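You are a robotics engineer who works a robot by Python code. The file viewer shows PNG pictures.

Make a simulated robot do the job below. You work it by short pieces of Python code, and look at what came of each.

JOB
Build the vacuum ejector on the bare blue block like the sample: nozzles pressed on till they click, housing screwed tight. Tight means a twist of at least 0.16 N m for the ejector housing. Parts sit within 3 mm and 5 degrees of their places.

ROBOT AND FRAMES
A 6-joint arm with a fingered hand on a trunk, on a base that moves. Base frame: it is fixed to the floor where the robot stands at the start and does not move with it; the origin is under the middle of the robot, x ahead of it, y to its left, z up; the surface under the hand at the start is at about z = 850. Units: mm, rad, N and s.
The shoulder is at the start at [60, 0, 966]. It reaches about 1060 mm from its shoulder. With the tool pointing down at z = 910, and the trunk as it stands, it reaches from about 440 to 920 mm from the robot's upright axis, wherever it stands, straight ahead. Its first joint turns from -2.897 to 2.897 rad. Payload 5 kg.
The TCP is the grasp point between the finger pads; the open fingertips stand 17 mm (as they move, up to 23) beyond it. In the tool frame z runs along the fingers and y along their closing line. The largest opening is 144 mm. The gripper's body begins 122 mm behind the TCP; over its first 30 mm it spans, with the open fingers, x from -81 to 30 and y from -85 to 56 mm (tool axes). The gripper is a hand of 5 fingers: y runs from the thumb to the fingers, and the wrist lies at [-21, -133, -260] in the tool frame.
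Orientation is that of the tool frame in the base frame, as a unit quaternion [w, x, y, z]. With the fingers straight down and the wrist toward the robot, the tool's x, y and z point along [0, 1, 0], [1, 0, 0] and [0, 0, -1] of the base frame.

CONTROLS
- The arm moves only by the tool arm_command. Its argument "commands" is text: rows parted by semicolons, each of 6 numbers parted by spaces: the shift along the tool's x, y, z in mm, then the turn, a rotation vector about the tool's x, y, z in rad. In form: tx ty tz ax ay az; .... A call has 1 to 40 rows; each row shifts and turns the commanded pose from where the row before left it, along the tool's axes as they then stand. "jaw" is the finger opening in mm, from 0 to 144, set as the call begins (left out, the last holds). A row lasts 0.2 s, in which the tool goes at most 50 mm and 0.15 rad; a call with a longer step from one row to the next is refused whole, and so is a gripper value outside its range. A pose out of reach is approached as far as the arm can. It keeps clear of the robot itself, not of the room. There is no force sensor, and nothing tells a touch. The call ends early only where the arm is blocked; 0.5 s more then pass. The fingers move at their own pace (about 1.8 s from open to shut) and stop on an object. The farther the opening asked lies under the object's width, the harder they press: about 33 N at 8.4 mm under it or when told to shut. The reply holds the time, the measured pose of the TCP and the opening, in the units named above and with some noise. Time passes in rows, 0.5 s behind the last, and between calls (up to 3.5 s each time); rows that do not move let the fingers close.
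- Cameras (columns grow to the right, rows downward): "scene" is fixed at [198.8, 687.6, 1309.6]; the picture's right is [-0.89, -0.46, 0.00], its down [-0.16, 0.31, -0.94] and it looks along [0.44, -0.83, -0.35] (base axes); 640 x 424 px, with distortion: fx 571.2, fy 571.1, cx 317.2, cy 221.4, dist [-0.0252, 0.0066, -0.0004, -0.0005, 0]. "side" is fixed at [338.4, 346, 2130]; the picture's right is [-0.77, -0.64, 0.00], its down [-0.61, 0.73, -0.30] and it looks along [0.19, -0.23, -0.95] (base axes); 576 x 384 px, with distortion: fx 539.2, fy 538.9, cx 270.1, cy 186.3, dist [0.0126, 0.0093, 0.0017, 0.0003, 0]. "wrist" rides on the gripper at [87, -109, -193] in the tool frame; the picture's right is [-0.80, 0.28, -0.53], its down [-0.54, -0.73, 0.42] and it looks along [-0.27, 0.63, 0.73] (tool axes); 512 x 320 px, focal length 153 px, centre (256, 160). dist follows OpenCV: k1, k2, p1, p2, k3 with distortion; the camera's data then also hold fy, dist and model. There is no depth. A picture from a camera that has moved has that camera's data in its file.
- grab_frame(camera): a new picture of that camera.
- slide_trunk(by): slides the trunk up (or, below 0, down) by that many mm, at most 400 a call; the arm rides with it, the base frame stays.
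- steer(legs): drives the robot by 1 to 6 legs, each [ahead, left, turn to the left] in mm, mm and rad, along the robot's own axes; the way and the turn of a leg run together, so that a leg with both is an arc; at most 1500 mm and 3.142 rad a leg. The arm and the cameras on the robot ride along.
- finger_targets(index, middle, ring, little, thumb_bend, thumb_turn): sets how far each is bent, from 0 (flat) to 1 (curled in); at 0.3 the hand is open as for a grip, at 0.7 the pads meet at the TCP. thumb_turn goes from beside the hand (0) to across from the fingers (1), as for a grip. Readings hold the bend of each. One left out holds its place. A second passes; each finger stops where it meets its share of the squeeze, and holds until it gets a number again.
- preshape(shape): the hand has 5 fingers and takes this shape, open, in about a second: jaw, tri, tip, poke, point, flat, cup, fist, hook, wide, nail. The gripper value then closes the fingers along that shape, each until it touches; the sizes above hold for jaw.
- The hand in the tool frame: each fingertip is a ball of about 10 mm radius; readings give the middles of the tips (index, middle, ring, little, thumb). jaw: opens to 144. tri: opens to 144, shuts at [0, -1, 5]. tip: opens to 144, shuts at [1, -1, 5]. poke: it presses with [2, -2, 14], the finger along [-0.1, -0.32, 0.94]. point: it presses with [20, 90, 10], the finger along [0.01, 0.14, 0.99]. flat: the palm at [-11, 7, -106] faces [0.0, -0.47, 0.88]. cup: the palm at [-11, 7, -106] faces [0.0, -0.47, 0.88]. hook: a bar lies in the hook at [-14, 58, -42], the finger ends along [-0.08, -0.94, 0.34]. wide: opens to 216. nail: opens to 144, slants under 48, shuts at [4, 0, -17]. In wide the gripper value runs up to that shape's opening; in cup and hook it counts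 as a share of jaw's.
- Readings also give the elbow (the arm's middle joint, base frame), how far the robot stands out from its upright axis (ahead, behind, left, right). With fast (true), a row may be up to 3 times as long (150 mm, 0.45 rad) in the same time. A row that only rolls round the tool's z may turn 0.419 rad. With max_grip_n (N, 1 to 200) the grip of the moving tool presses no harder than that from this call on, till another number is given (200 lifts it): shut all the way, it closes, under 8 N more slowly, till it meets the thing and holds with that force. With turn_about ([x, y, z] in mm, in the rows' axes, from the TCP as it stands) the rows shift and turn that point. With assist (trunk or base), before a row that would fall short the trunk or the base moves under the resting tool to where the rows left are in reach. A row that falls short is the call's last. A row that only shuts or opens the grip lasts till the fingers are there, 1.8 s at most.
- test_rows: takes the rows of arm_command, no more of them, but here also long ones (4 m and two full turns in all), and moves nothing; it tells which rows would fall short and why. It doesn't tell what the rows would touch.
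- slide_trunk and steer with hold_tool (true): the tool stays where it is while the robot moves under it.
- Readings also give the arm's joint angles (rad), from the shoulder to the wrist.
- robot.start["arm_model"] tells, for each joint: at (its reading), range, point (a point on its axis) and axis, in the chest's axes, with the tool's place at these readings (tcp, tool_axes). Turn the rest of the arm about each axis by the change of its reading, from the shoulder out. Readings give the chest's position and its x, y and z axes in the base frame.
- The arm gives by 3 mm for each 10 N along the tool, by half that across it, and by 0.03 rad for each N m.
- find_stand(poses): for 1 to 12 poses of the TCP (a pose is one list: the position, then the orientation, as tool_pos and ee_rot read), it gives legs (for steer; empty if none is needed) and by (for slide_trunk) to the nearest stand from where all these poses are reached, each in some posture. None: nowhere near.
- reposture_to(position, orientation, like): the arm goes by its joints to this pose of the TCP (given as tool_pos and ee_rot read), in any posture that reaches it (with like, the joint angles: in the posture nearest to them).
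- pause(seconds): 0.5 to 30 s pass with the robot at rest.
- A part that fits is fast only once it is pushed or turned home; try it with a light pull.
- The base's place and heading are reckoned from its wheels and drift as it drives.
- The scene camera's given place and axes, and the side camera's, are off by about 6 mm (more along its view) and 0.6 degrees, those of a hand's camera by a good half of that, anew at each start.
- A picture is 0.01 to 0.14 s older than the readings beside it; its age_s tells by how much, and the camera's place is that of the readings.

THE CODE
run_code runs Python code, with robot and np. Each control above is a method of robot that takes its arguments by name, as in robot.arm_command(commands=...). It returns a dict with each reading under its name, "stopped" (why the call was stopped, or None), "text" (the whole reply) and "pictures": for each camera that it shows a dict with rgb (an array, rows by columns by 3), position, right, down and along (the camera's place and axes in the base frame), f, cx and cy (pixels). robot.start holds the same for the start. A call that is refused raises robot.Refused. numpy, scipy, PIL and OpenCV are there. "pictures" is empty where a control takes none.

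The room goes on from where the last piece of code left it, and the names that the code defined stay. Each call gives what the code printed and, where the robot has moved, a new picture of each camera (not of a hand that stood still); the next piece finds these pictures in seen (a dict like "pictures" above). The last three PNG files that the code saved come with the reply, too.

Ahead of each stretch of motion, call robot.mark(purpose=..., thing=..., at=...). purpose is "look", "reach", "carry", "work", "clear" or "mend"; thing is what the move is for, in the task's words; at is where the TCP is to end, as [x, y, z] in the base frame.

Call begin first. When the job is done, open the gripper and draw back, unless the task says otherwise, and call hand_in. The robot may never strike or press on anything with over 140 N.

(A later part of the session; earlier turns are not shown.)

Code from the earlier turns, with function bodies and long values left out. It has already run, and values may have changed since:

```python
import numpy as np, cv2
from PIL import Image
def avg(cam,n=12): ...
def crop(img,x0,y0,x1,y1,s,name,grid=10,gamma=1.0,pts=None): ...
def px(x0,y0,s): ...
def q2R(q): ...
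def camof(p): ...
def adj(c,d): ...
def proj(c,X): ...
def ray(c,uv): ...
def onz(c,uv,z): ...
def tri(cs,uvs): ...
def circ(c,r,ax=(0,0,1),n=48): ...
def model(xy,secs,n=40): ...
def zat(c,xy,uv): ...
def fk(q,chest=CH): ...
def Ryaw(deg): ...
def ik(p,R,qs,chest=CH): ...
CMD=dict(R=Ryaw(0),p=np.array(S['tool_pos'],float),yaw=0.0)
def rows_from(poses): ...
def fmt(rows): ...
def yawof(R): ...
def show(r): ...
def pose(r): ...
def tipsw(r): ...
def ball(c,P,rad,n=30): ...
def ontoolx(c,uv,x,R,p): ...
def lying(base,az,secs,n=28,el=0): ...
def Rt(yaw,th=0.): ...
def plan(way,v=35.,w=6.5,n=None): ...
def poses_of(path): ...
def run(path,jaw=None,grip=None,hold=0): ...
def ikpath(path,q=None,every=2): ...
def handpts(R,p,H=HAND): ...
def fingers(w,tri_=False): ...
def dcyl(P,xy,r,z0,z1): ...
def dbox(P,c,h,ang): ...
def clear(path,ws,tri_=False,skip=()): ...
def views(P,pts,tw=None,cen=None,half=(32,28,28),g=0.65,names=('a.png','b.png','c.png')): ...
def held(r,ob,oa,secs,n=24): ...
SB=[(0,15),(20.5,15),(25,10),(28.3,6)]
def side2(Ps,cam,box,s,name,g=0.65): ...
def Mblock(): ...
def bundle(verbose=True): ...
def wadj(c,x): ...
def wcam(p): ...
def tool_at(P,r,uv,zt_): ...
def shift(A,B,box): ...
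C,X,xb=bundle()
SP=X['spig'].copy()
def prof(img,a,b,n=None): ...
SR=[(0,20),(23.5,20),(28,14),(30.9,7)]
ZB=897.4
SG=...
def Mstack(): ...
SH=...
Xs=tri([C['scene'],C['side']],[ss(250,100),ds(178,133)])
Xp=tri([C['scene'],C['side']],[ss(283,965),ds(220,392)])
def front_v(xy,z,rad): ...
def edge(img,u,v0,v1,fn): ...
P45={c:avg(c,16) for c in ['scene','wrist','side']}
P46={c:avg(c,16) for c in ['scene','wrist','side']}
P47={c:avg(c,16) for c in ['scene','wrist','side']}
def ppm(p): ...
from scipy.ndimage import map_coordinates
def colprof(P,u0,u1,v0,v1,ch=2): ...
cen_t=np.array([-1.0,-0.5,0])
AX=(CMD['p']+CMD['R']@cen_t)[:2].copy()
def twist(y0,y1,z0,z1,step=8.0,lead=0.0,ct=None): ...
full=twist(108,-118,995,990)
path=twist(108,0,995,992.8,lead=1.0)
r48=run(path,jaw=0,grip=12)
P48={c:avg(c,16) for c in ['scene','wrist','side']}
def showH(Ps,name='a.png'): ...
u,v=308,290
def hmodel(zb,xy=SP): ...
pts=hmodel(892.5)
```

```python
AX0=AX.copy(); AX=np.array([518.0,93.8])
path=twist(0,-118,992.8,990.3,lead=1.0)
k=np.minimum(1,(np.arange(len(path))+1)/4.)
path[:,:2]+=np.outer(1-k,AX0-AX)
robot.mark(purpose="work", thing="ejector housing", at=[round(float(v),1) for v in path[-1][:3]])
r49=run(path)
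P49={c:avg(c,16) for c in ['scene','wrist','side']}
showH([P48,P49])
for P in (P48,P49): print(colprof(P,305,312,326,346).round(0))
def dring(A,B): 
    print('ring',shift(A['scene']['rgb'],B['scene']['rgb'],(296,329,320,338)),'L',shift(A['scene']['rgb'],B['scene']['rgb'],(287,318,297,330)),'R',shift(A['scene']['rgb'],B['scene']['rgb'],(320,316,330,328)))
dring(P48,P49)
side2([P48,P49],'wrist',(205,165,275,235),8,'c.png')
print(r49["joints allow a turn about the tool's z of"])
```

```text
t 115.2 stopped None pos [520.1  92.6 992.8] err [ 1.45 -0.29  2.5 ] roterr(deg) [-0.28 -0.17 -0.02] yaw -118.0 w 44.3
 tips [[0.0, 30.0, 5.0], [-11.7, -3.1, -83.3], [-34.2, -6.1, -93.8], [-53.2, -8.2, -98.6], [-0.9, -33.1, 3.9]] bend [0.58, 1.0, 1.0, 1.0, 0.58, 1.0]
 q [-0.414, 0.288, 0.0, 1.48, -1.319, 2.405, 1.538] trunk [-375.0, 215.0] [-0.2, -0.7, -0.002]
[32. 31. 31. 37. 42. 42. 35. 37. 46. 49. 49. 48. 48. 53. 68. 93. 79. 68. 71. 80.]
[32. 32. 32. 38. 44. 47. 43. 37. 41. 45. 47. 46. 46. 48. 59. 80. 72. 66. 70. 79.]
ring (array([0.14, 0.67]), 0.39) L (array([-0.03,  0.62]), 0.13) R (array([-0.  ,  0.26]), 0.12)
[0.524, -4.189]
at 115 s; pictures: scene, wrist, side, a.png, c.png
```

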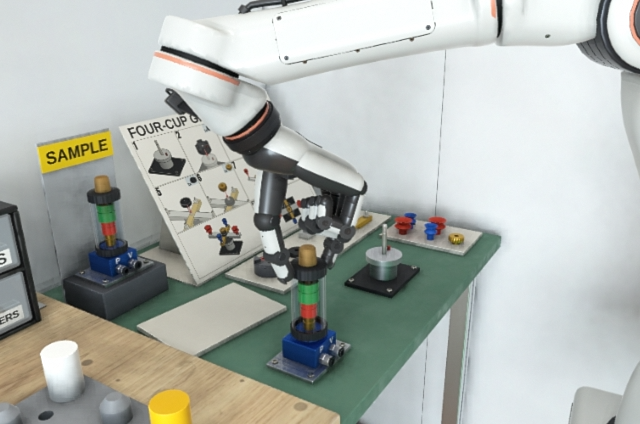

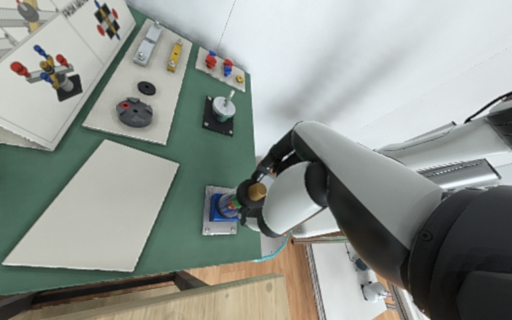

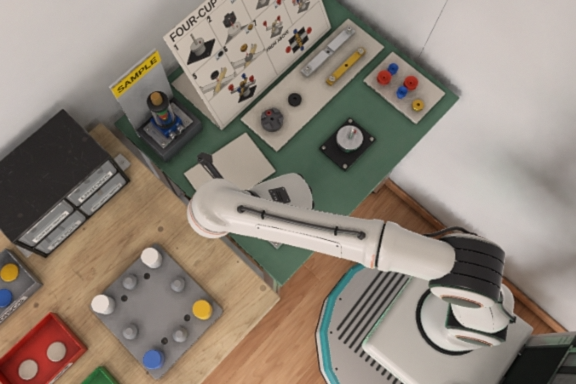

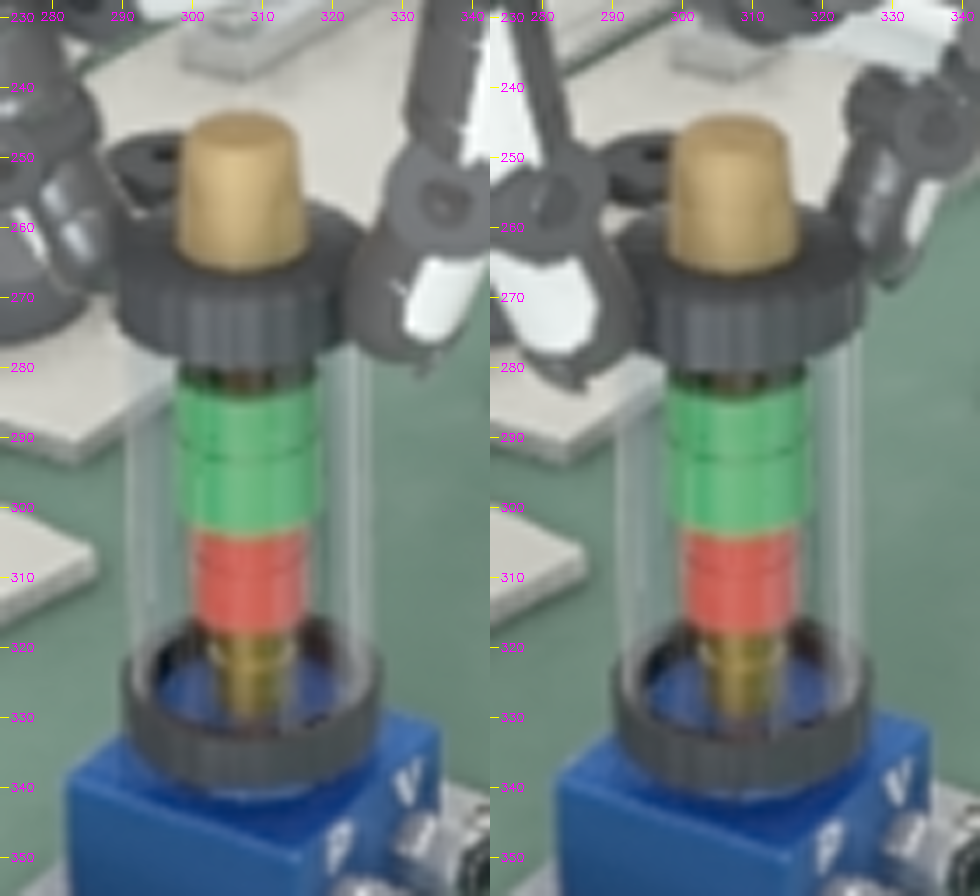

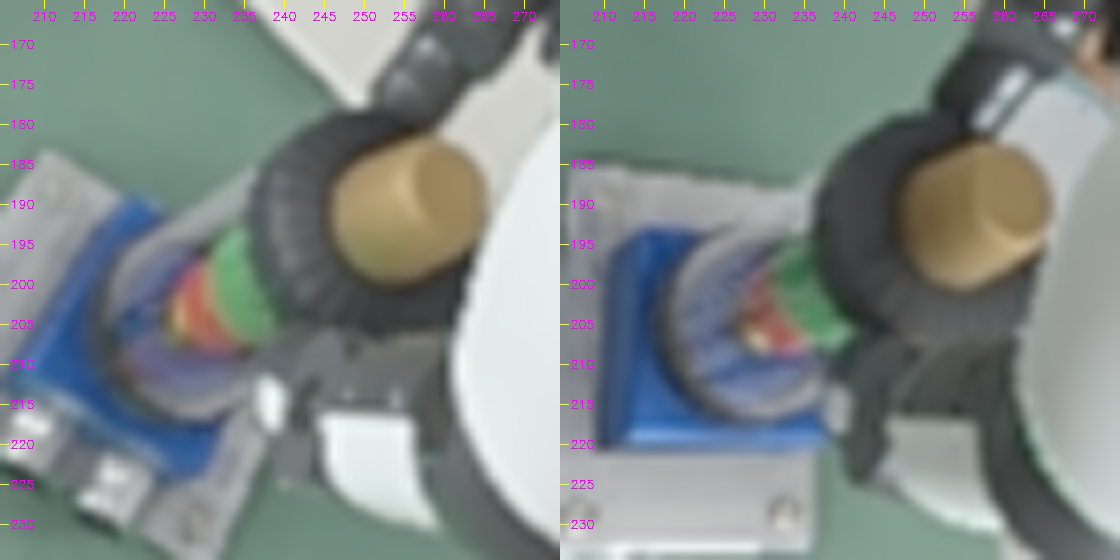

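```python
def sil(P):
    im=P['scene']['rgb'].astype(float)
    c=(im[...,0]-im[...,2])  # tan vs grey
    col=c[236:275,304:310].mean(1)
    top=col[:14]; lo=top[:4].mean(); hi=np.median(col[10:13])
    t=236+np.interp((lo+hi)/2,np.maximum.accumulate(top),np.arange(14))
    L=im[236:275,304:310].mean((1,2))
    # area-based edges
    a=np.clip((col[:12]-lo)/(hi-lo),0,1); t2=236+12-0.5-a.sum()
    return round(t,2),round(t2,2)
print(sil(P48),sil(P49))
print('sil',shift(P48['scene']['rgb'],P49['scene']['rgb'],(296,241,318,269)))
print('cap',shift(P48['scene']['rgb'],P49['scene']['rgb'],(299,258,316,270)))
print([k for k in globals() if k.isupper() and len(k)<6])
crop(P49['scene']['rgb'],70,168,145,290,8,'a.png',gamma=0.6)
crop(P49['scene']['rgb'],265,235,360,385,6,'b.png',gamma=0.6)
```

```text
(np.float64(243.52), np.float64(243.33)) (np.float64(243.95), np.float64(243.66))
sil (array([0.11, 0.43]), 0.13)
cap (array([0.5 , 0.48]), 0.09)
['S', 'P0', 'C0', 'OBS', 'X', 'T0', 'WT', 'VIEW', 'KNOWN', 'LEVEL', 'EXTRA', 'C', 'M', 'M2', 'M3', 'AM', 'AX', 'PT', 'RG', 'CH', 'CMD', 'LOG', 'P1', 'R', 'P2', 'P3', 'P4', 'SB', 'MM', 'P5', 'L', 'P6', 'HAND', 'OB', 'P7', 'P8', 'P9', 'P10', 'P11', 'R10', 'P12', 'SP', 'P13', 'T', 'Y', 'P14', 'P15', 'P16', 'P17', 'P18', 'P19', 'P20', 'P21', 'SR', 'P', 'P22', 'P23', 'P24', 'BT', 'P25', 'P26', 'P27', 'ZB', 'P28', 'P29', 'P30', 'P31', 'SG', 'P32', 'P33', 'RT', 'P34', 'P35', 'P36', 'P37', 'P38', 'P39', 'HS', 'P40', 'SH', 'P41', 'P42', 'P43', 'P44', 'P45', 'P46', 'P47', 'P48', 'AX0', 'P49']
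at 115 s; pictures: a.png, b.png
```

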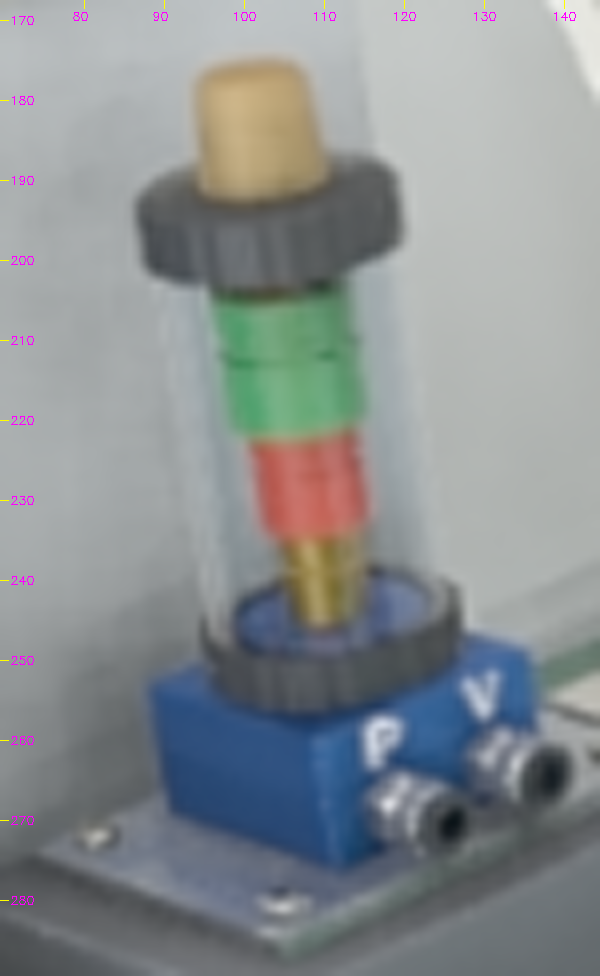

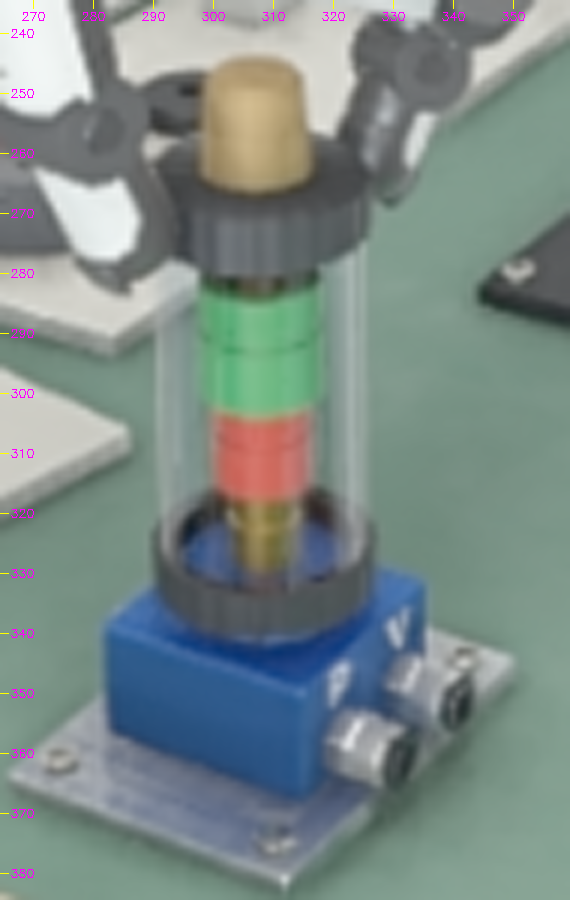

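```python
AX=np.array([518.4,93.4]); cen_t=np.array([-0.1,-0.8,0])
def back(y1,z,vmax=15.5):
    y0=CMD['yaw']; p0=CMD['p'].copy(); o=Rt(y1,0)@cen_t; p1=np.array([AX[0]-o[0],AX[1]-o[1],z])
    ramp=[3.,8.,12.]; tot=y1-y0; rest=tot-2*sum(ramp); m=int(np.ceil(rest/vmax))
    st=ramp+[rest/m]*m+ramp[::-1]; ys=y0+np.cumsum(st)
    pm=np.array([AX[0],AX[1],z]); out=[]
    for i,y in enumerate(ys):
        if i==0: p=(p0+pm)/2
        elif i<len(ys)-2: p=pm
        elif i==len(ys)-2: p=(pm+p1)/2
        else: p=p1
        out.append([*p,y,0])
    return np.array(out)
def run2(path,pre=0,**kw):
    poses=poses_of(path); rows=[np.zeros(6)]*pre+[np.where(np.abs(r)<1e-6,0,r) for r in rows_from(poses)]
    r=robot.arm_command(commands=fmt(rows),**kw)
    CMD.update(R=poses[-1][0],p=poses[-1][1],yaw=float(path[-1][3]),th=0.)
    show(r);return r
path=back(112,990.8)
print(fmt(rows_from(poses_of(path))))
nxt=twist(112,-128,990.8,989)
clear(path,80.,skip=('stack','block')); clear(nxt,46.,skip=('stack','block'))
tr=robot.test_rows(commands=fmt(rows_from(poses_of(np.vstack([path,nxt[2::2],nxt[-1:]])))))['text'];print(tr[:300])
print([ (j['range']) for j in robot.start['arm_model']['joints']] if 'joints' in robot.start['arm_model'] else robot.start['arm_model'])
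```

```text
-0.230 -0.167 -0.250 0.00000 0.00000 -0.05236; -0.220 -0.179 -0.250 0.00000 0.00000 -0.13963; 0.000 0.000 0.000 0.00000 0.00000 -0.20944; 0.000 0.000 0.000 0.00000 0.00000 -0.26762; 0.000 0.000 0.000 0.00000 0.00000 -0.26762; 0.000 0.000 0.000 0.00000 0.00000 -0.26762; 0.000 0.000 0.000 0.00000 0.00000 -0.26762; 0.000 0.000 0.000 0.00000 0.00000 -0.26762; 0.000 0.000 0.000 0.00000 0.00000 -0.26762; 0.000 0.000 0.000 0.00000 0.00000 -0.26762; 0.000 0.000 0.000 0.00000 0.00000 -0.26762; 0.000 0.000 0.000 0.00000 0.00000 -0.26762; 0.000 0.000 0.000 0.00000 0.00000 -0.26762; 0.000 0.000 0.000 0.00000 0.00000 -0.26762; 0.000 0.000 0.000 0.00000 0.00000 -0.26762; 0.000 0.000 0.000 0.00000 0.00000 -0.20944; 0.125 0.383 0.000 0.00000 0.00000 -0.13963; 0.071 0.397 0.000 0.00000 0.00000 -0.05236
{}
{}
every row is in reach
fingertips at the last pose, as now bent (base frame): [[499.0, 67.0, 985.0], [511.0, 101.0, 1073.0], [495.0, 118.0, 1082.0], [482.0, 131.0, 1089.0], [538.0, 118.0, 985.0]]
{'at': [0.45693, -0.32707, 0.0, 1.90276, 0.00244, 1.16815, -0.87266], 'range': [[-2.86234, 2.86234], [-1.46608, 2.05949], [0.0, 0.0], [0.03491, 2.56563], [-2.86234, 2.86234], [-2.86234, 2.86234], [-3.00197, 3.00197]], 'point': [[59.8, -0.1, -171.4], [59.7, -0.2, 0.3], [29.1, 14.9, 100.7], [-9.1, 33.6, 347.8], [108.9, -24.4, 386.3], [359.3, -147.5, 385.0], [401.4, -147.5, 329.1]], 'axis': [[0.0003, 0.0002, -1.0], [0.4411, 0.8974, 0.0003], [0.0, 0.0, 0.0], [0.4411, 0.8974, 0.0003], [0.8974, -0.4411, -0.0047], [0.8309, 0.5565, 0.0], [0.602, 0.0, -0.7985]], 'slides': [False, False, False, False, False, False, False], 'tcp': [492.6, -126.2, 124.9], 'tool_axes': [[0.0002, 1.0, 0.0001], [1.0, -0.0002, 0.0002], [0.0002, 0.0001, -1.0]]}
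at 115 s; pictures: scene, wrist, side
```

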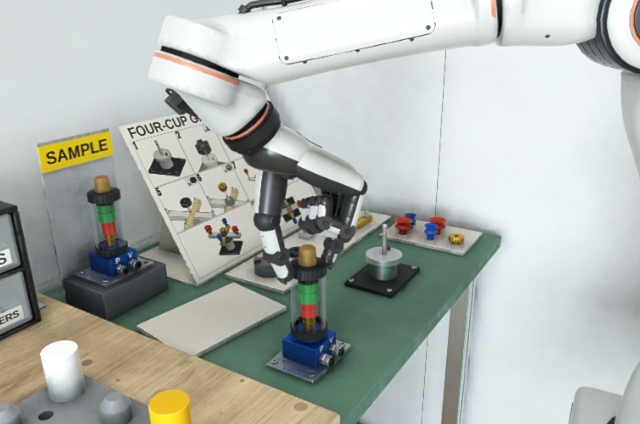

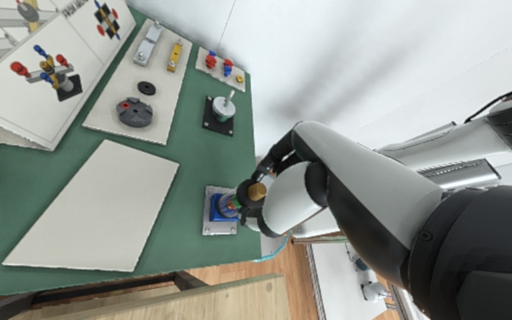

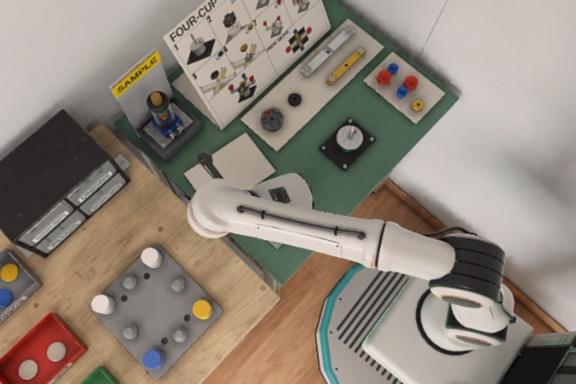

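```python
robot.mark(purpose="reach", thing="ejector housing", at=[round(float(v),1) for v in path[-1][:3]])
r50=run2(path,pre=1,jaw=76)
P50={c:avg(c,16) for c in ['scene','wrist']}
showH([P49,P50]); dring(P49,P50)
side2([P47,P50],'wrist',(205,165,275,235),8,'c.png')
```

```text
t 121.2 stopped None pos [520.   93.2 991.7] err [ 1.99 -0.9   0.9 ] roterr(deg) [ 0.    0.   -0.44] yaw 111.6 w 75.6
 tips [[-0.2, 48.1, 5.0], [-12.2, -5.3, -66.4], [-35.2, -9.8, -79.4], [-50.9, -10.8, -88.3], [0.4, -48.2, 4.4]] bend [0.49, 0.93, 0.95, 0.96, 0.49, 1.0]
 q [0.044, 0.225, 0.0, 1.564, -0.082, 2.007, -2.704] trunk [-375.0, 215.0] [-0.2, -0.7, -0.002]
ring (array([ 0.01, -0.22]), 0.24) L (array([ 0.1, -0.1]), 0.11) R (array([-0.01, -0.22]), 0.17)
at 121 s; pictures: scene, wrist, side, a.png, c.png
```

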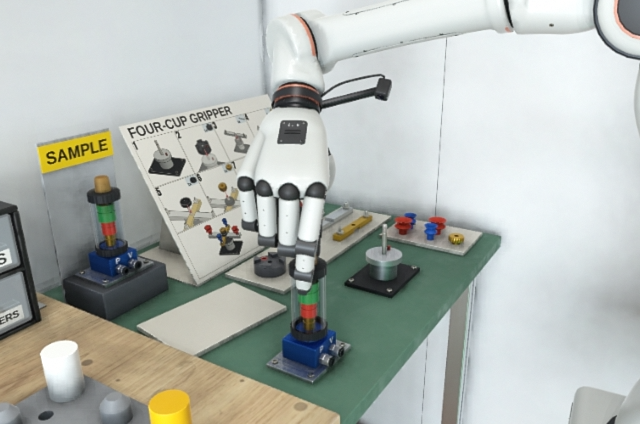

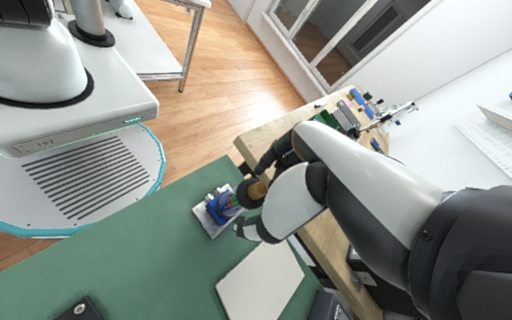

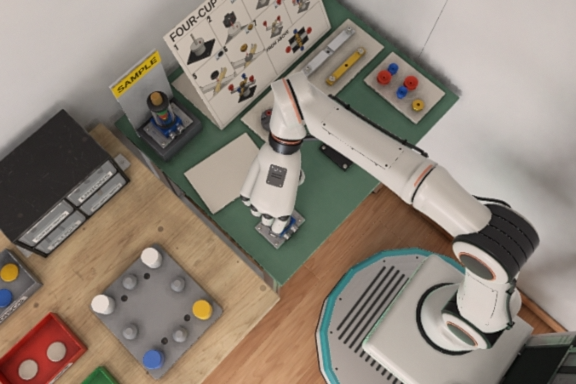

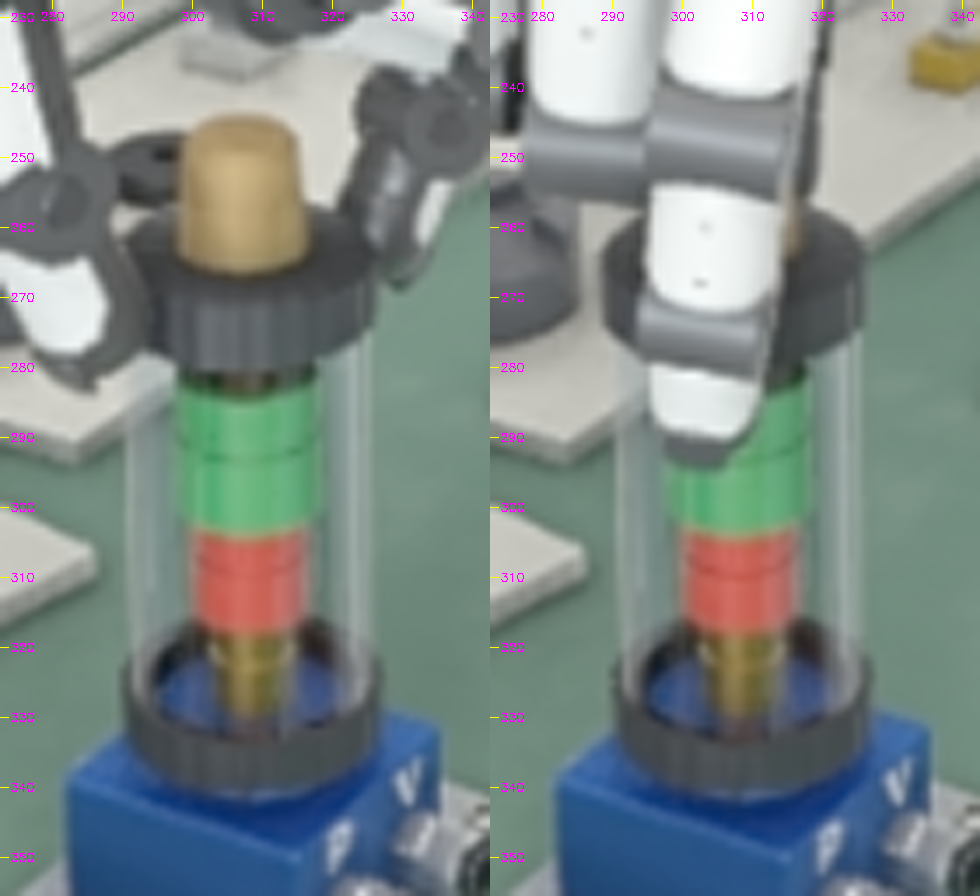

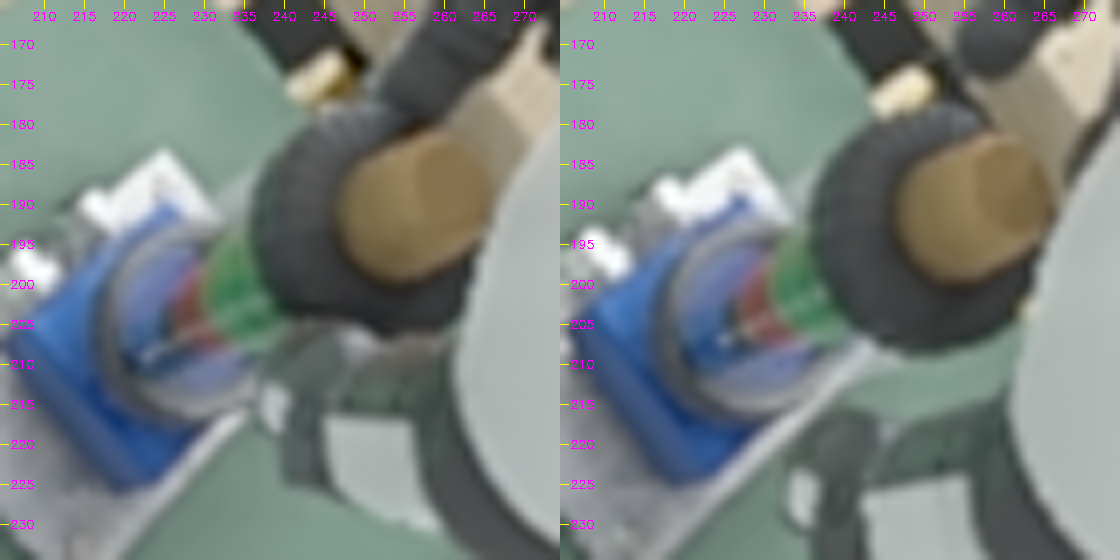

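```python
AX=np.array([518.0,93.7]); cen_t=np.array([-0.4,-0.8,0])
path=twist(112,-128,990.8,988.8,step=8.2,lead=0.7)
robot.mark(purpose="work", thing="ejector housing", at=[round(float(v),1) for v in path[-1][:3]])
r51=run2(path,pre=1,jaw=0,max_grip_n=12)
P51={c:avg(c,16) for c in ['scene','wrist']}
showH([P49,P51]); dring(P49,P51)
def dsil(A,B): 
    s=shift(A['scene']['rgb'],B['scene']['rgb'],(297,241,317,270)); print('silencer',s,'mm',round(s[0][1]/0.725,2),sil(A),sil(B))
dsil(P49,P51)
side2([P49,P51],'wrist',(205,165,275,235),8,'c.png')
```

```text
t 129.5 stopped None pos [518.6  92.  989.4] err [ 0.78 -0.82  0.6 ] roterr(deg) [-0.22 -0.29 -0.07] yaw -128.1 w 46.4
 tips [[0.2, 31.3, 5.1], [-11.6, -2.8, -84.2], [-35.0, -5.7, -92.6], [-52.0, -8.1, -99.9], [0.1, -33.3, 4.2]] bend [0.58, 1.0, 1.0, 1.0, 0.57, 1.0]
 q [-0.384, 0.332, 0.0, 1.424, -1.337, 2.527, 1.583] trunk [-375.0, 215.0] [-0.2, -0.7, -0.002]
ring (array([0.28, 1.05]), 0.37) L (array([-0.03,  0.66]), 0.08) R (array([-0.05,  0.47]), 0.15)
silencer (array([0.06, 0.87]), 0.14) mm 1.2 (np.float64(243.95), np.float64(243.66)) (np.float64(244.67), np.float64(244.2))
at 130 s; pictures: scene, wrist, side, a.png, c.png
```

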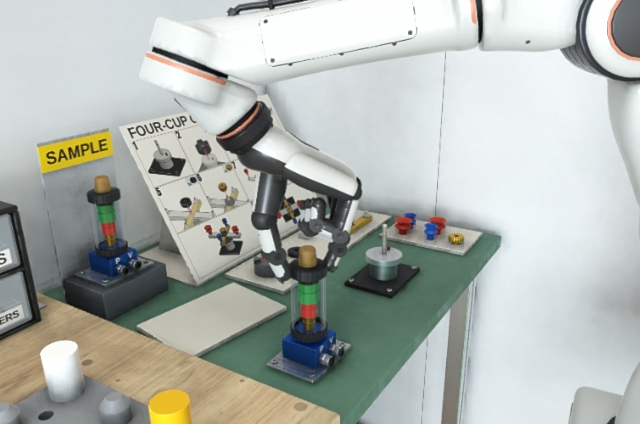

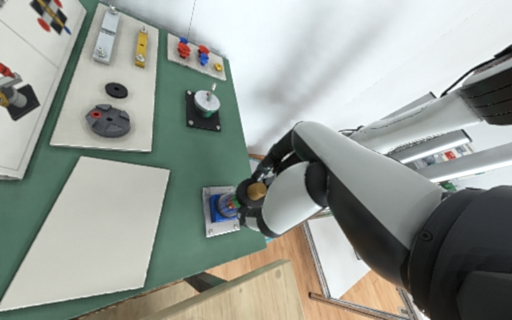

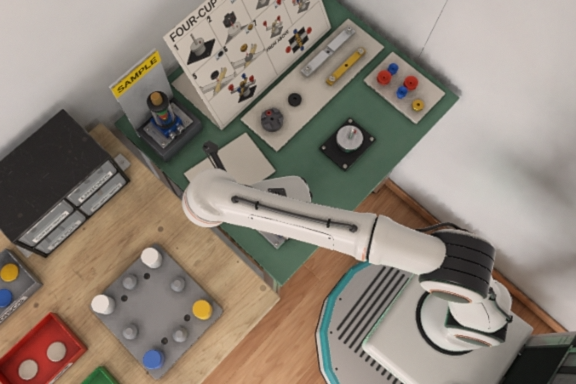

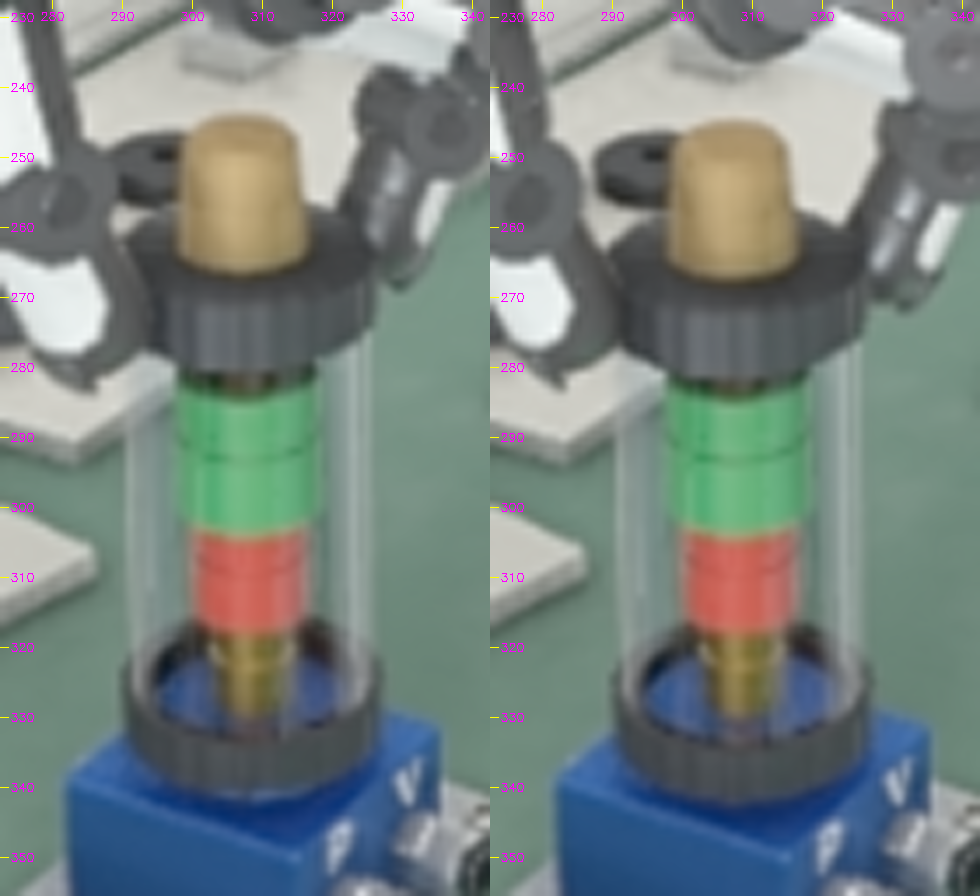

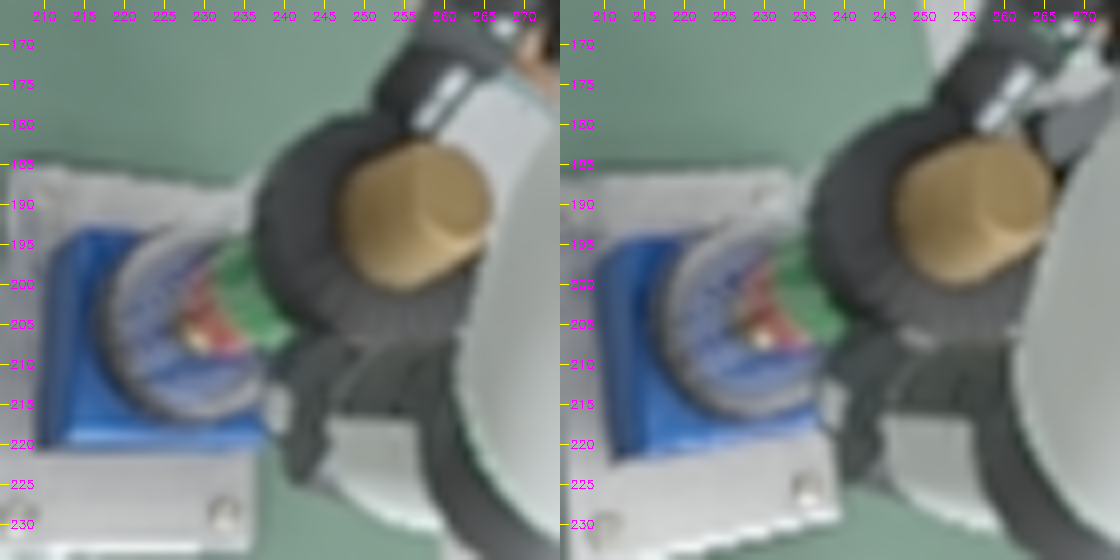

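```python
def cycle(zb,y0=112,y1=-128,dz=1.9,grip=12):
    z=zb+99.0
    p=back(y0,z)
    robot.mark(purpose="reach", thing="ejector housing", at=[round(float(v),1) for v in p[-1][:3]])
    ra=run2(p,pre=1,jaw=74)
    if ra['stopped']: return ra
    p=twist(y0,y1,z,z-dz,step=8.2,lead=0.6)
    robot.mark(purpose="work", thing="ejector housing", at=[round(float(v),1) for v in p[-1][:3]])
    return run2(p,pre=1,jaw=0,max_grip_n=grip)
r52=cycle(890.5)
P52={c:avg(c,16) for c in ['scene','wrist']}
showH([P51,P52]); dring(P51,P52); dsil(P51,P52)
side2([P51,P52],'wrist',(205,165,275,235),8,'c.png')
```

```text
t 135.5 stopped None pos [518.1  92.6 991.3] err [ 0.77 -1.69  1.8 ] roterr(deg) [ 0.11  0.02 -0.1 ] yaw 111.9 w 73.7
 tips [[0.4, 47.4, 4.9], [-11.5, -5.1, -67.2], [-35.0, -9.7, -77.2], [-51.4, -12.7, -88.9], [-0.6, -48.7, 3.7]] bend [0.49, 0.93, 0.95, 0.96, 0.5, 1.0]
 q [0.044, 0.227, 0.0, 1.562, -0.084, 2.012, -2.712] trunk [-375.0, 215.0] [-0.2, -0.7, -0.002]
t 144.6 stopped None pos [517.7  92.4 989.6] err [-0.12 -0.42  2.  ] roterr(deg) [ 0.03 -0.25  0.08] yaw -127.9 w 41.6
 tips [[1.7, 30.0, 6.2], [-12.0, -3.2, -83.4], [-34.7, -5.9, -93.1], [-52.3, -8.5, -99.7], [0.5, -34.2, 4.5]] bend [0.58, 1.0, 1.0, 1.0, 0.58, 1.0]
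 q [-0.384, 0.326, 0.0, 1.429, -1.333, 2.522, 1.583] trunk [-375.0, 215.0] [-0.2, -0.7, -0.002]
ring (array([-0.  ,  0.84]), 0.27) L (array([-0.  ,  0.76]), 0.12) R (array([0.04, 0.46]), 0.14)
silencer (array([0.1 , 0.75]), 0.14) mm 1.03 (np.float64(244.67), np.float64(244.2)) (np.float64(245.45), np.float64(244.74))
at 145 s; pictures: scene, wrist, side, a.png, c.png
```

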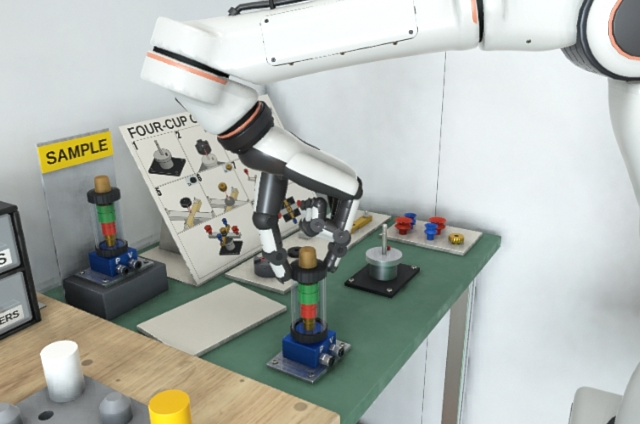

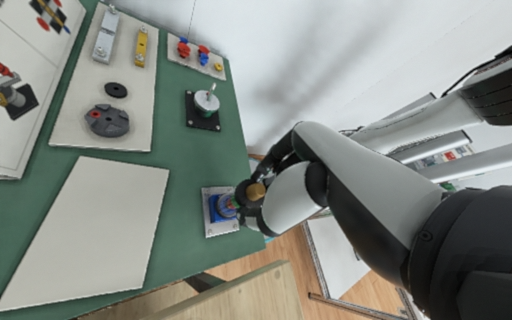

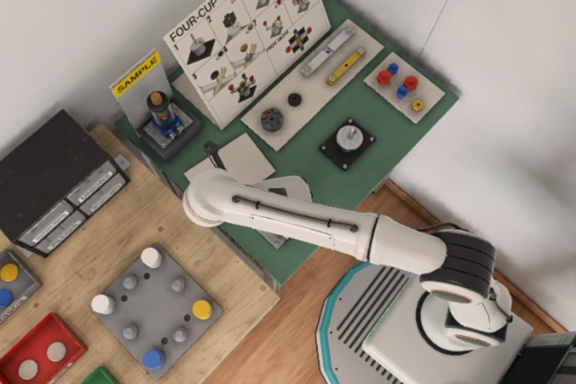

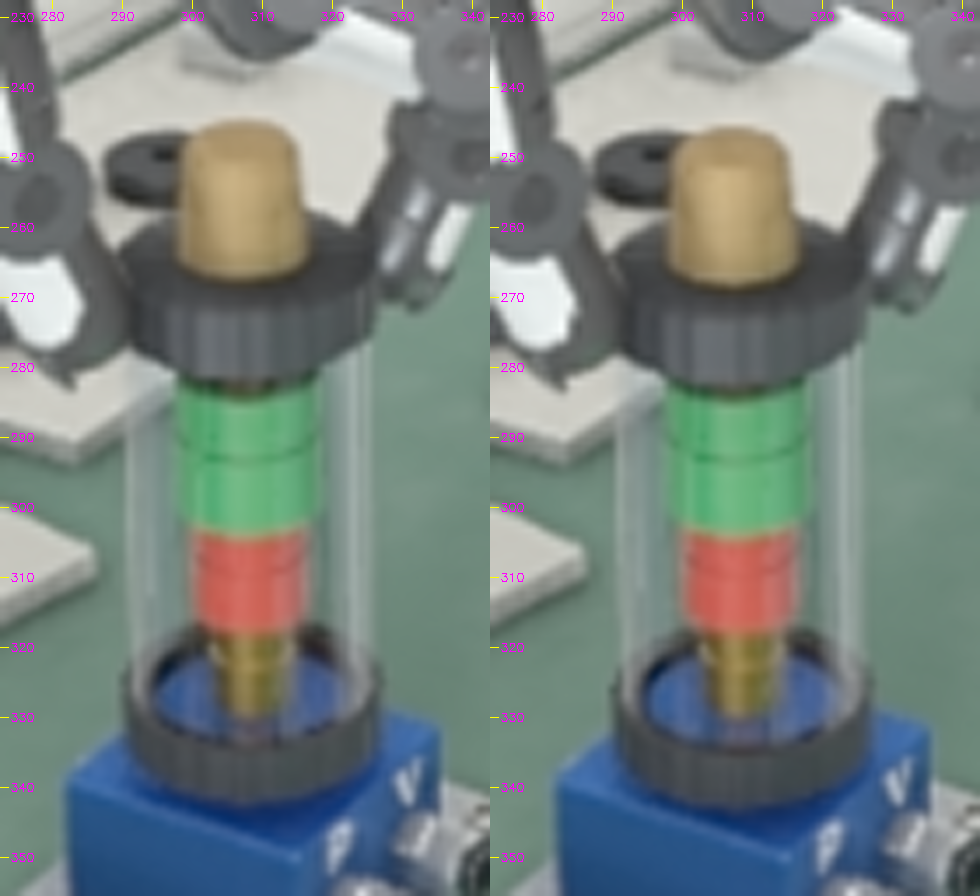

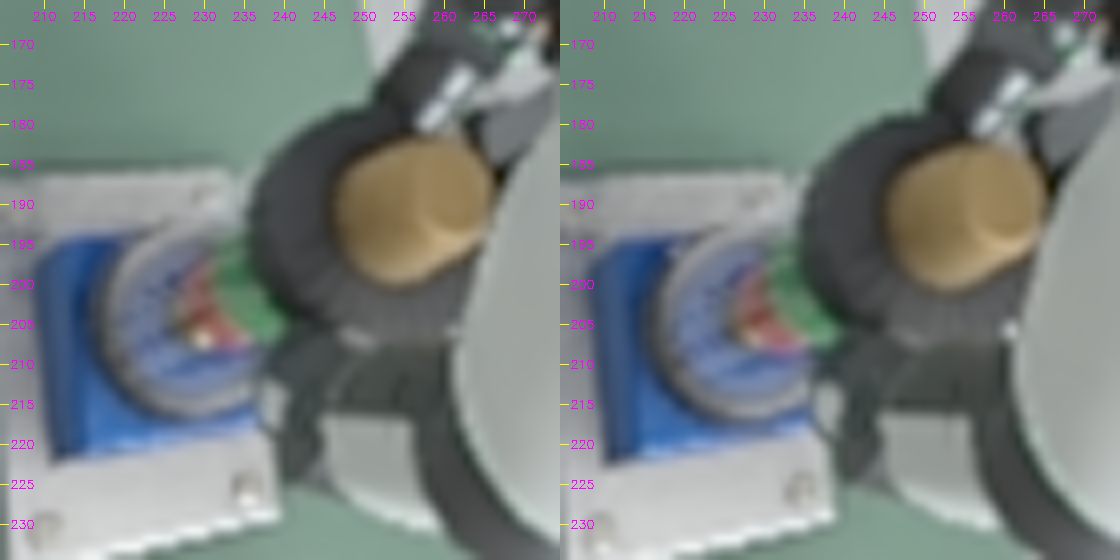

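```python
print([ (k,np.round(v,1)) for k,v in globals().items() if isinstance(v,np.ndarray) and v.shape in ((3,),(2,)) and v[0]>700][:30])
print(SB,SR,SG,ZB)
P52['side']=avg('side',16)
crop(P52['scene']['rgb'],72,228,142,288,14,'a.png',gamma=0.5)
crop(P52['scene']['rgb'],270,308,350,372,12,'b.png',gamma=0.5)
crop(P52['side']['rgb'],130,80,195,145,14,'c.png',gamma=0.6)
```

```text
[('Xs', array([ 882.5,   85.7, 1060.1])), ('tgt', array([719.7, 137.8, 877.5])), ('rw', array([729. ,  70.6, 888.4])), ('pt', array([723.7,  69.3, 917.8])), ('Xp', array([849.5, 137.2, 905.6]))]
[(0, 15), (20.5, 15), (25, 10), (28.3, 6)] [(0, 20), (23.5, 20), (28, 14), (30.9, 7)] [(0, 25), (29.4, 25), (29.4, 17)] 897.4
at 145 s; pictures: a.png, b.png, c.png
```

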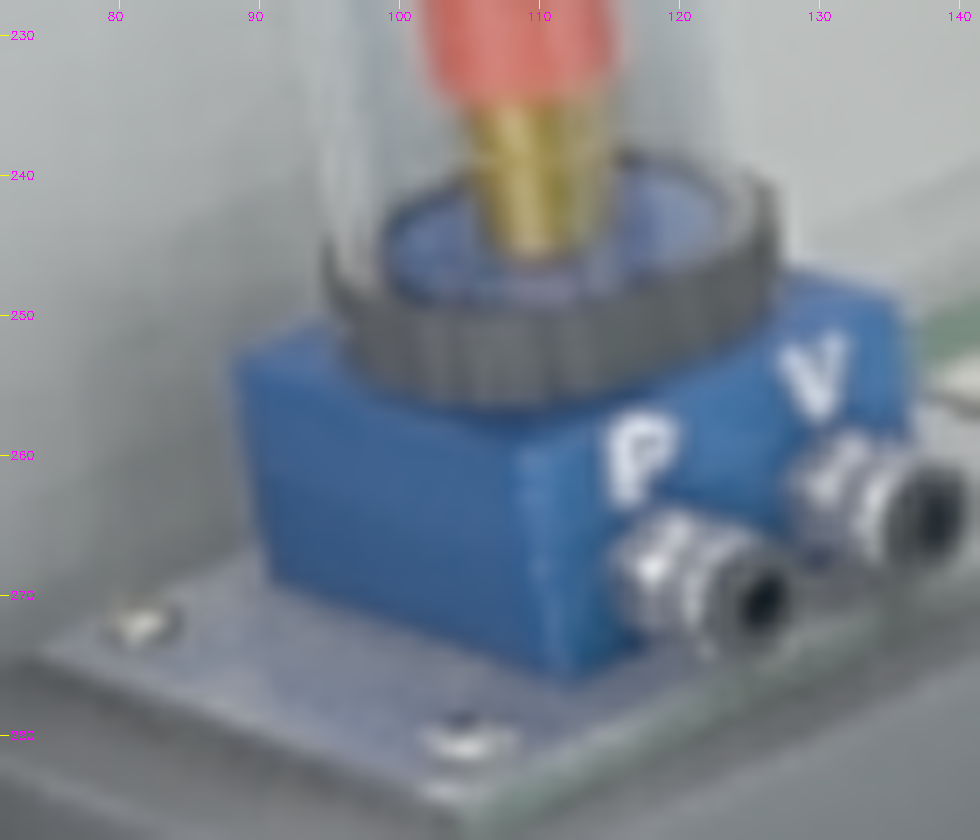

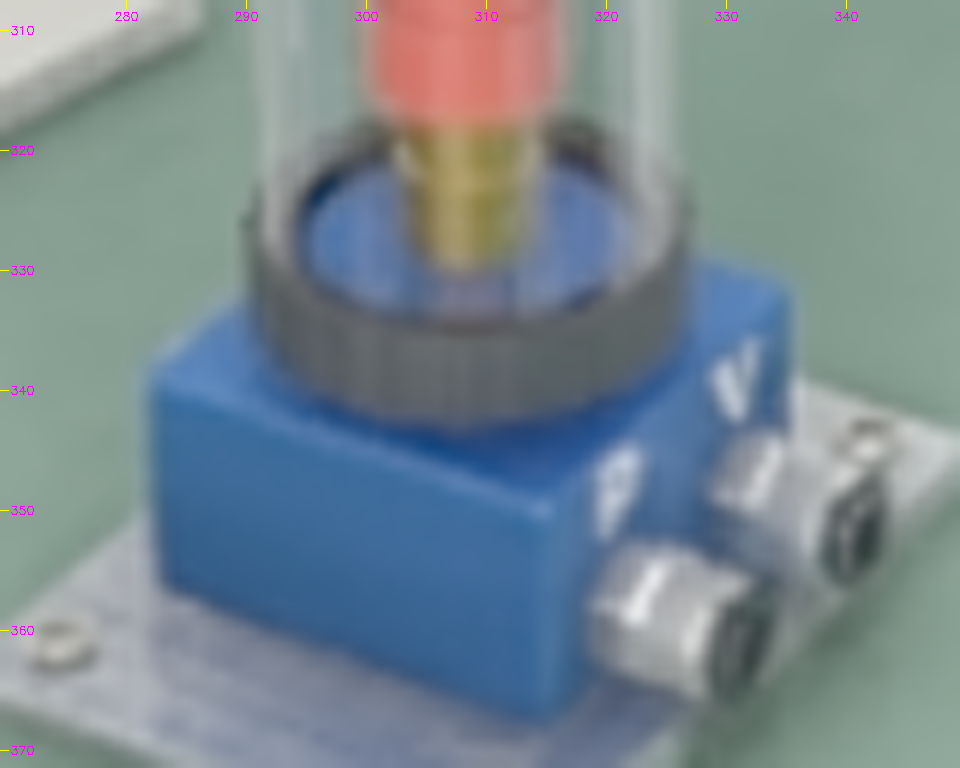

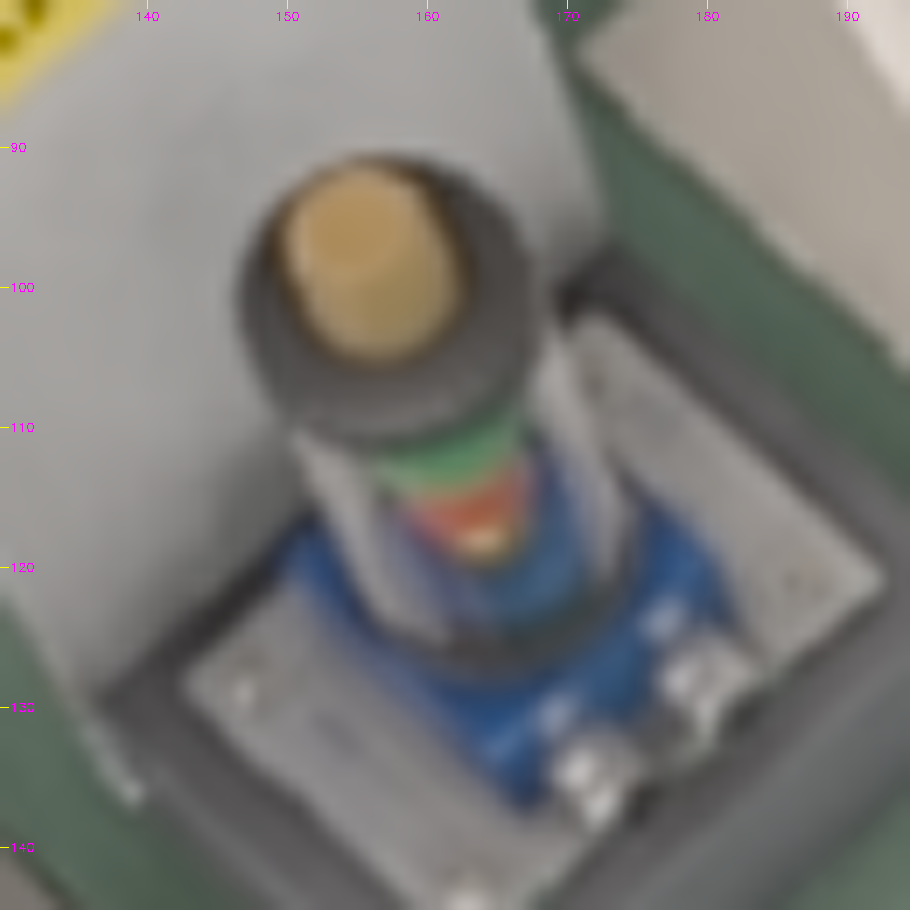

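```python
import matplotlib; matplotlib.use('Agg'); import matplotlib.pyplot as plt
cp=np.array([198.8,687.6,1309.6])
def line(P,xy,r,zs,half=25):
    d=cp[:2]-np.array(xy[:2]); a0=np.arctan2(d[1],d[0]); out=[]
    im=P['scene']['rgb'].astype(float)
    for a in a0+np.radians(np.linspace(-half,half,11)):
        pts=np.c_[np.full(len(zs),xy[0]+r*np.cos(a)),np.full(len(zs),xy[1]+r*np.sin(a)),zs]
        uv=proj(C['scene'],pts)
        out.append(np.stack([map_coordinates(im[...,k],[uv[:,1],uv[:,0]],order=3) for k in range(3)],1))
    return np.mean(out,0)
def edge(P,xy,r,z,f,w=3.5,sgn=None,half=25):
    zs=np.arange(z-w,z+w,0.05); g=np.gradient(f(line(P,xy,r,zs,half)))
    g=np.abs(g) if sgn is None else g*sgn
    g=np.clip(g-0.4*g.max(),0,None); return round(float((zs*g).sum()/g.sum()),2)
def heights(P,xy,z0,dh=0):
    o={}
    o['red bot']=edge(P,xy,10,z0+20.5,lambda c:c[:,0]-c[:,1],sgn=1)
    o['green bot']=edge(P,xy,12.5,z0+43,lambda c:c[:,1]-c[:,0],sgn=1)
    o['ring bot']=edge(P,xy,24,z0-11+dh,lambda c:c[:,2]-c[:,0],sgn=-1,w=4)
    o['ring top']=edge(P,xy,24,z0+1+dh,lambda c:c[:,2]-c[:,0],sgn=1,w=4,half=15)
    o['sil base']=edge(P,xy,12,z0+91+dh,lambda c:c[:,0]-c[:,2],sgn=1,w=5)
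    o['sil top']=edge(P,xy,-9.5,z0+113.3+dh,lambda c:c[:,0]-c[:,2],sgn=-1,w=5)
    return {k:round(v-z0,1) for k,v in o.items()}
print('sample',heights(P52,Xs,Xp[2]+41.2))
for n,P,dh in (('48',P48,6),('49',P49,5.5),('51',P51,4.3),('52',P52,3.3)): print(n,heights(P,SP,ZB,dh))
```

```text
Traceback (most recent call last):
  File "code92", line 1, in <module>
    import matplotlib; matplotlib.use('Agg'); import matplotlib.pyplot as plt
    ^^^^^^^^^^^^^^^^^
ModuleNotFoundError: No module named 'matplotlib'
at 145 s; pictures: none, as the robot has not moved
```

```python
cp=np.array([198.8,687.6,1309.6])
def gline(P,xy,r,zs,half=25):
    d=cp[:2]-np.array(xy[:2]); a0=np.arctan2(d[1],d[0]); out=[]
    im=P['scene']['rgb'].astype(float)
    for a in a0+np.radians(np.linspace(-half,half,11)):
        pts=np.c_[np.full(len(zs),xy[0]+r*np.cos(a)),np.full(len(zs),xy[1]+r*np.sin(a)),zs]
        uv=proj(C['scene'],pts)
        out.append(np.stack([map_coordinates(im[...,k],[uv[:,1],uv[:,0]],order=3) for k in range(3)],1))
    return np.mean(out,0)
def gedge(P,xy,r,z,f,w=3.5,sgn=None,half=25):
    zs=np.arange(z-w,z+w,0.05); g=np.gradient(f(gline(P,xy,r,zs,half)))
    g=np.abs(g) if sgn is None else g*sgn
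    g=np.clip(g-0.4*g.max(),0,None); return round(float((zs*g).sum()/g.sum()),2)
def heights(P,xy,z0,dh=0):
    o={}
    o['red bot']=gedge(P,xy,10,z0+20.5,lambda c:c[:,0]-c[:,1],sgn=1)
    o['green bot']=gedge(P,xy,12.5,z0+43,lambda c:c[:,1]-c[:,0],sgn=1)
    o['ring bot']=gedge(P,xy,24,z0-11+dh,lambda c:c[:,2]-c[:,0],sgn=-1,w=4)
    o['ring top']=gedge(P,xy,24,z0+1+dh,lambda c:c[:,2]-c[:,0],sgn=1,w=4,half=15)
    o['sil base']=gedge(P,xy,12,z0+91+dh,lambda c:c[:,0]-c[:,2],sgn=1,w=5)
    o['sil top']=gedge(P,xy,-9.5,z0+113.3+dh,lambda c:c[:,0]-c[:,2],sgn=-1,w=5)
    return {k:round(v-z0,1) for k,v in o.items()}
print('sample',heights(P52,Xs,Xp[2]+41.2))
for n,P,dh in (('48',P48,6),('49',P49,5.5),('51',P51,4.3),('52',P52,3.3)): print(n,heights(P,SP,ZB,dh))
```

```text
sample {'red bot': np.float64(21.4), 'green bot': np.float64(43.3), 'ring bot': np.float64(-9.9), 'ring top': np.float64(2.3), 'sil base': np.float64(92.9), 'sil top': np.float64(114.1)}
48 {'red bot': 20.7, 'green bot': 42.6, 'ring bot': -4.6, 'ring top': 8.3, 'sil base': 97.4, 'sil top': 118.8}
49 {'red bot': 20.7, 'green bot': 42.6, 'ring bot': -5.3, 'ring top': 7.8, 'sil base': 96.8, 'sil top': 118.2}
51 {'red bot': 20.7, 'green bot': 42.6, 'ring bot': -7.7, 'ring top': 6.8, 'sil base': 95.6, 'sil top': 117.0}
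52 {'red bot': 20.7, 'green bot': 42.6, 'ring bot': -9.2, 'ring top': 5.9, 'sil base': 94.2, 'sil top': 115.5}
at 145 s; pictures: none, as the robot has not moved
```

```python
r53=cycle(888.7,dz=1.6)
P53={c:avg(c,16) for c in ['scene','wrist']}
showH([P52,P53]); dring(P52,P53); dsil(P52,P53)
print(heights(P53,SP,ZB,2.))
side2([P52,P53],'wrist',(205,165,275,235),8,'c.png')
```

```text
t 150.9 stopped None pos [516.1  93.3 989.4] err [-1.23 -0.99  1.7 ] roterr(deg) [ 0.   0.  -0.1] yaw 111.9 w 74.4
 tips [[0.8, 47.0, 6.1], [-12.5, -5.1, -66.4], [-35.3, -9.8, -77.8], [-50.5, -12.2, -88.0], [0.2, -49.1, 4.7]] bend [0.49, 0.93, 0.95, 0.96, 0.5, 1.0]
 q [0.044, 0.222, 0.0, 1.569, -0.082, 2.005, -2.707] trunk [-375.0, 215.0] [-0.2, -0.7, -0.002]
t 159.1 stopped None pos [517.2  91.6 989. ] err [-0.62 -1.22  2.9 ] roterr(deg) [-0.18 -0.18 -0.07] yaw -128.1 w 42.1
 tips [[-0.1, 28.9, 6.1], [-11.7, -2.8, -83.5], [-34.7, -6.3, -93.0], [-52.2, -8.2, -100.7], [-0.2, -35.8, 4.6]] bend [0.59, 1.0, 1.0, 1.0, 0.57, 1.0]
 q [-0.382, 0.33, 0.0, 1.429, -1.335, 2.524, 1.587] trunk [-375.0, 215.0] [-0.2, -0.7, -0.002]
ring (array([0.18, 0.86]), 0.18) L (array([-0.04,  0.55]), 0.1) R (array([-0.09,  0.24]), 0.15)
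silencer (array([0.04, 0.83]), 0.17) mm 1.14 (np.float64(245.45), np.float64(244.74)) (np.float64(245.88), np.float64(244.55))
{'red bot': 20.7, 'green bot': 42.6, 'ring bot': -10.6, 'ring top': 4.7, 'sil base': 92.7, 'sil top': 114.0}
at 159 s; pictures: scene, wrist, side, a.png, c.png
```

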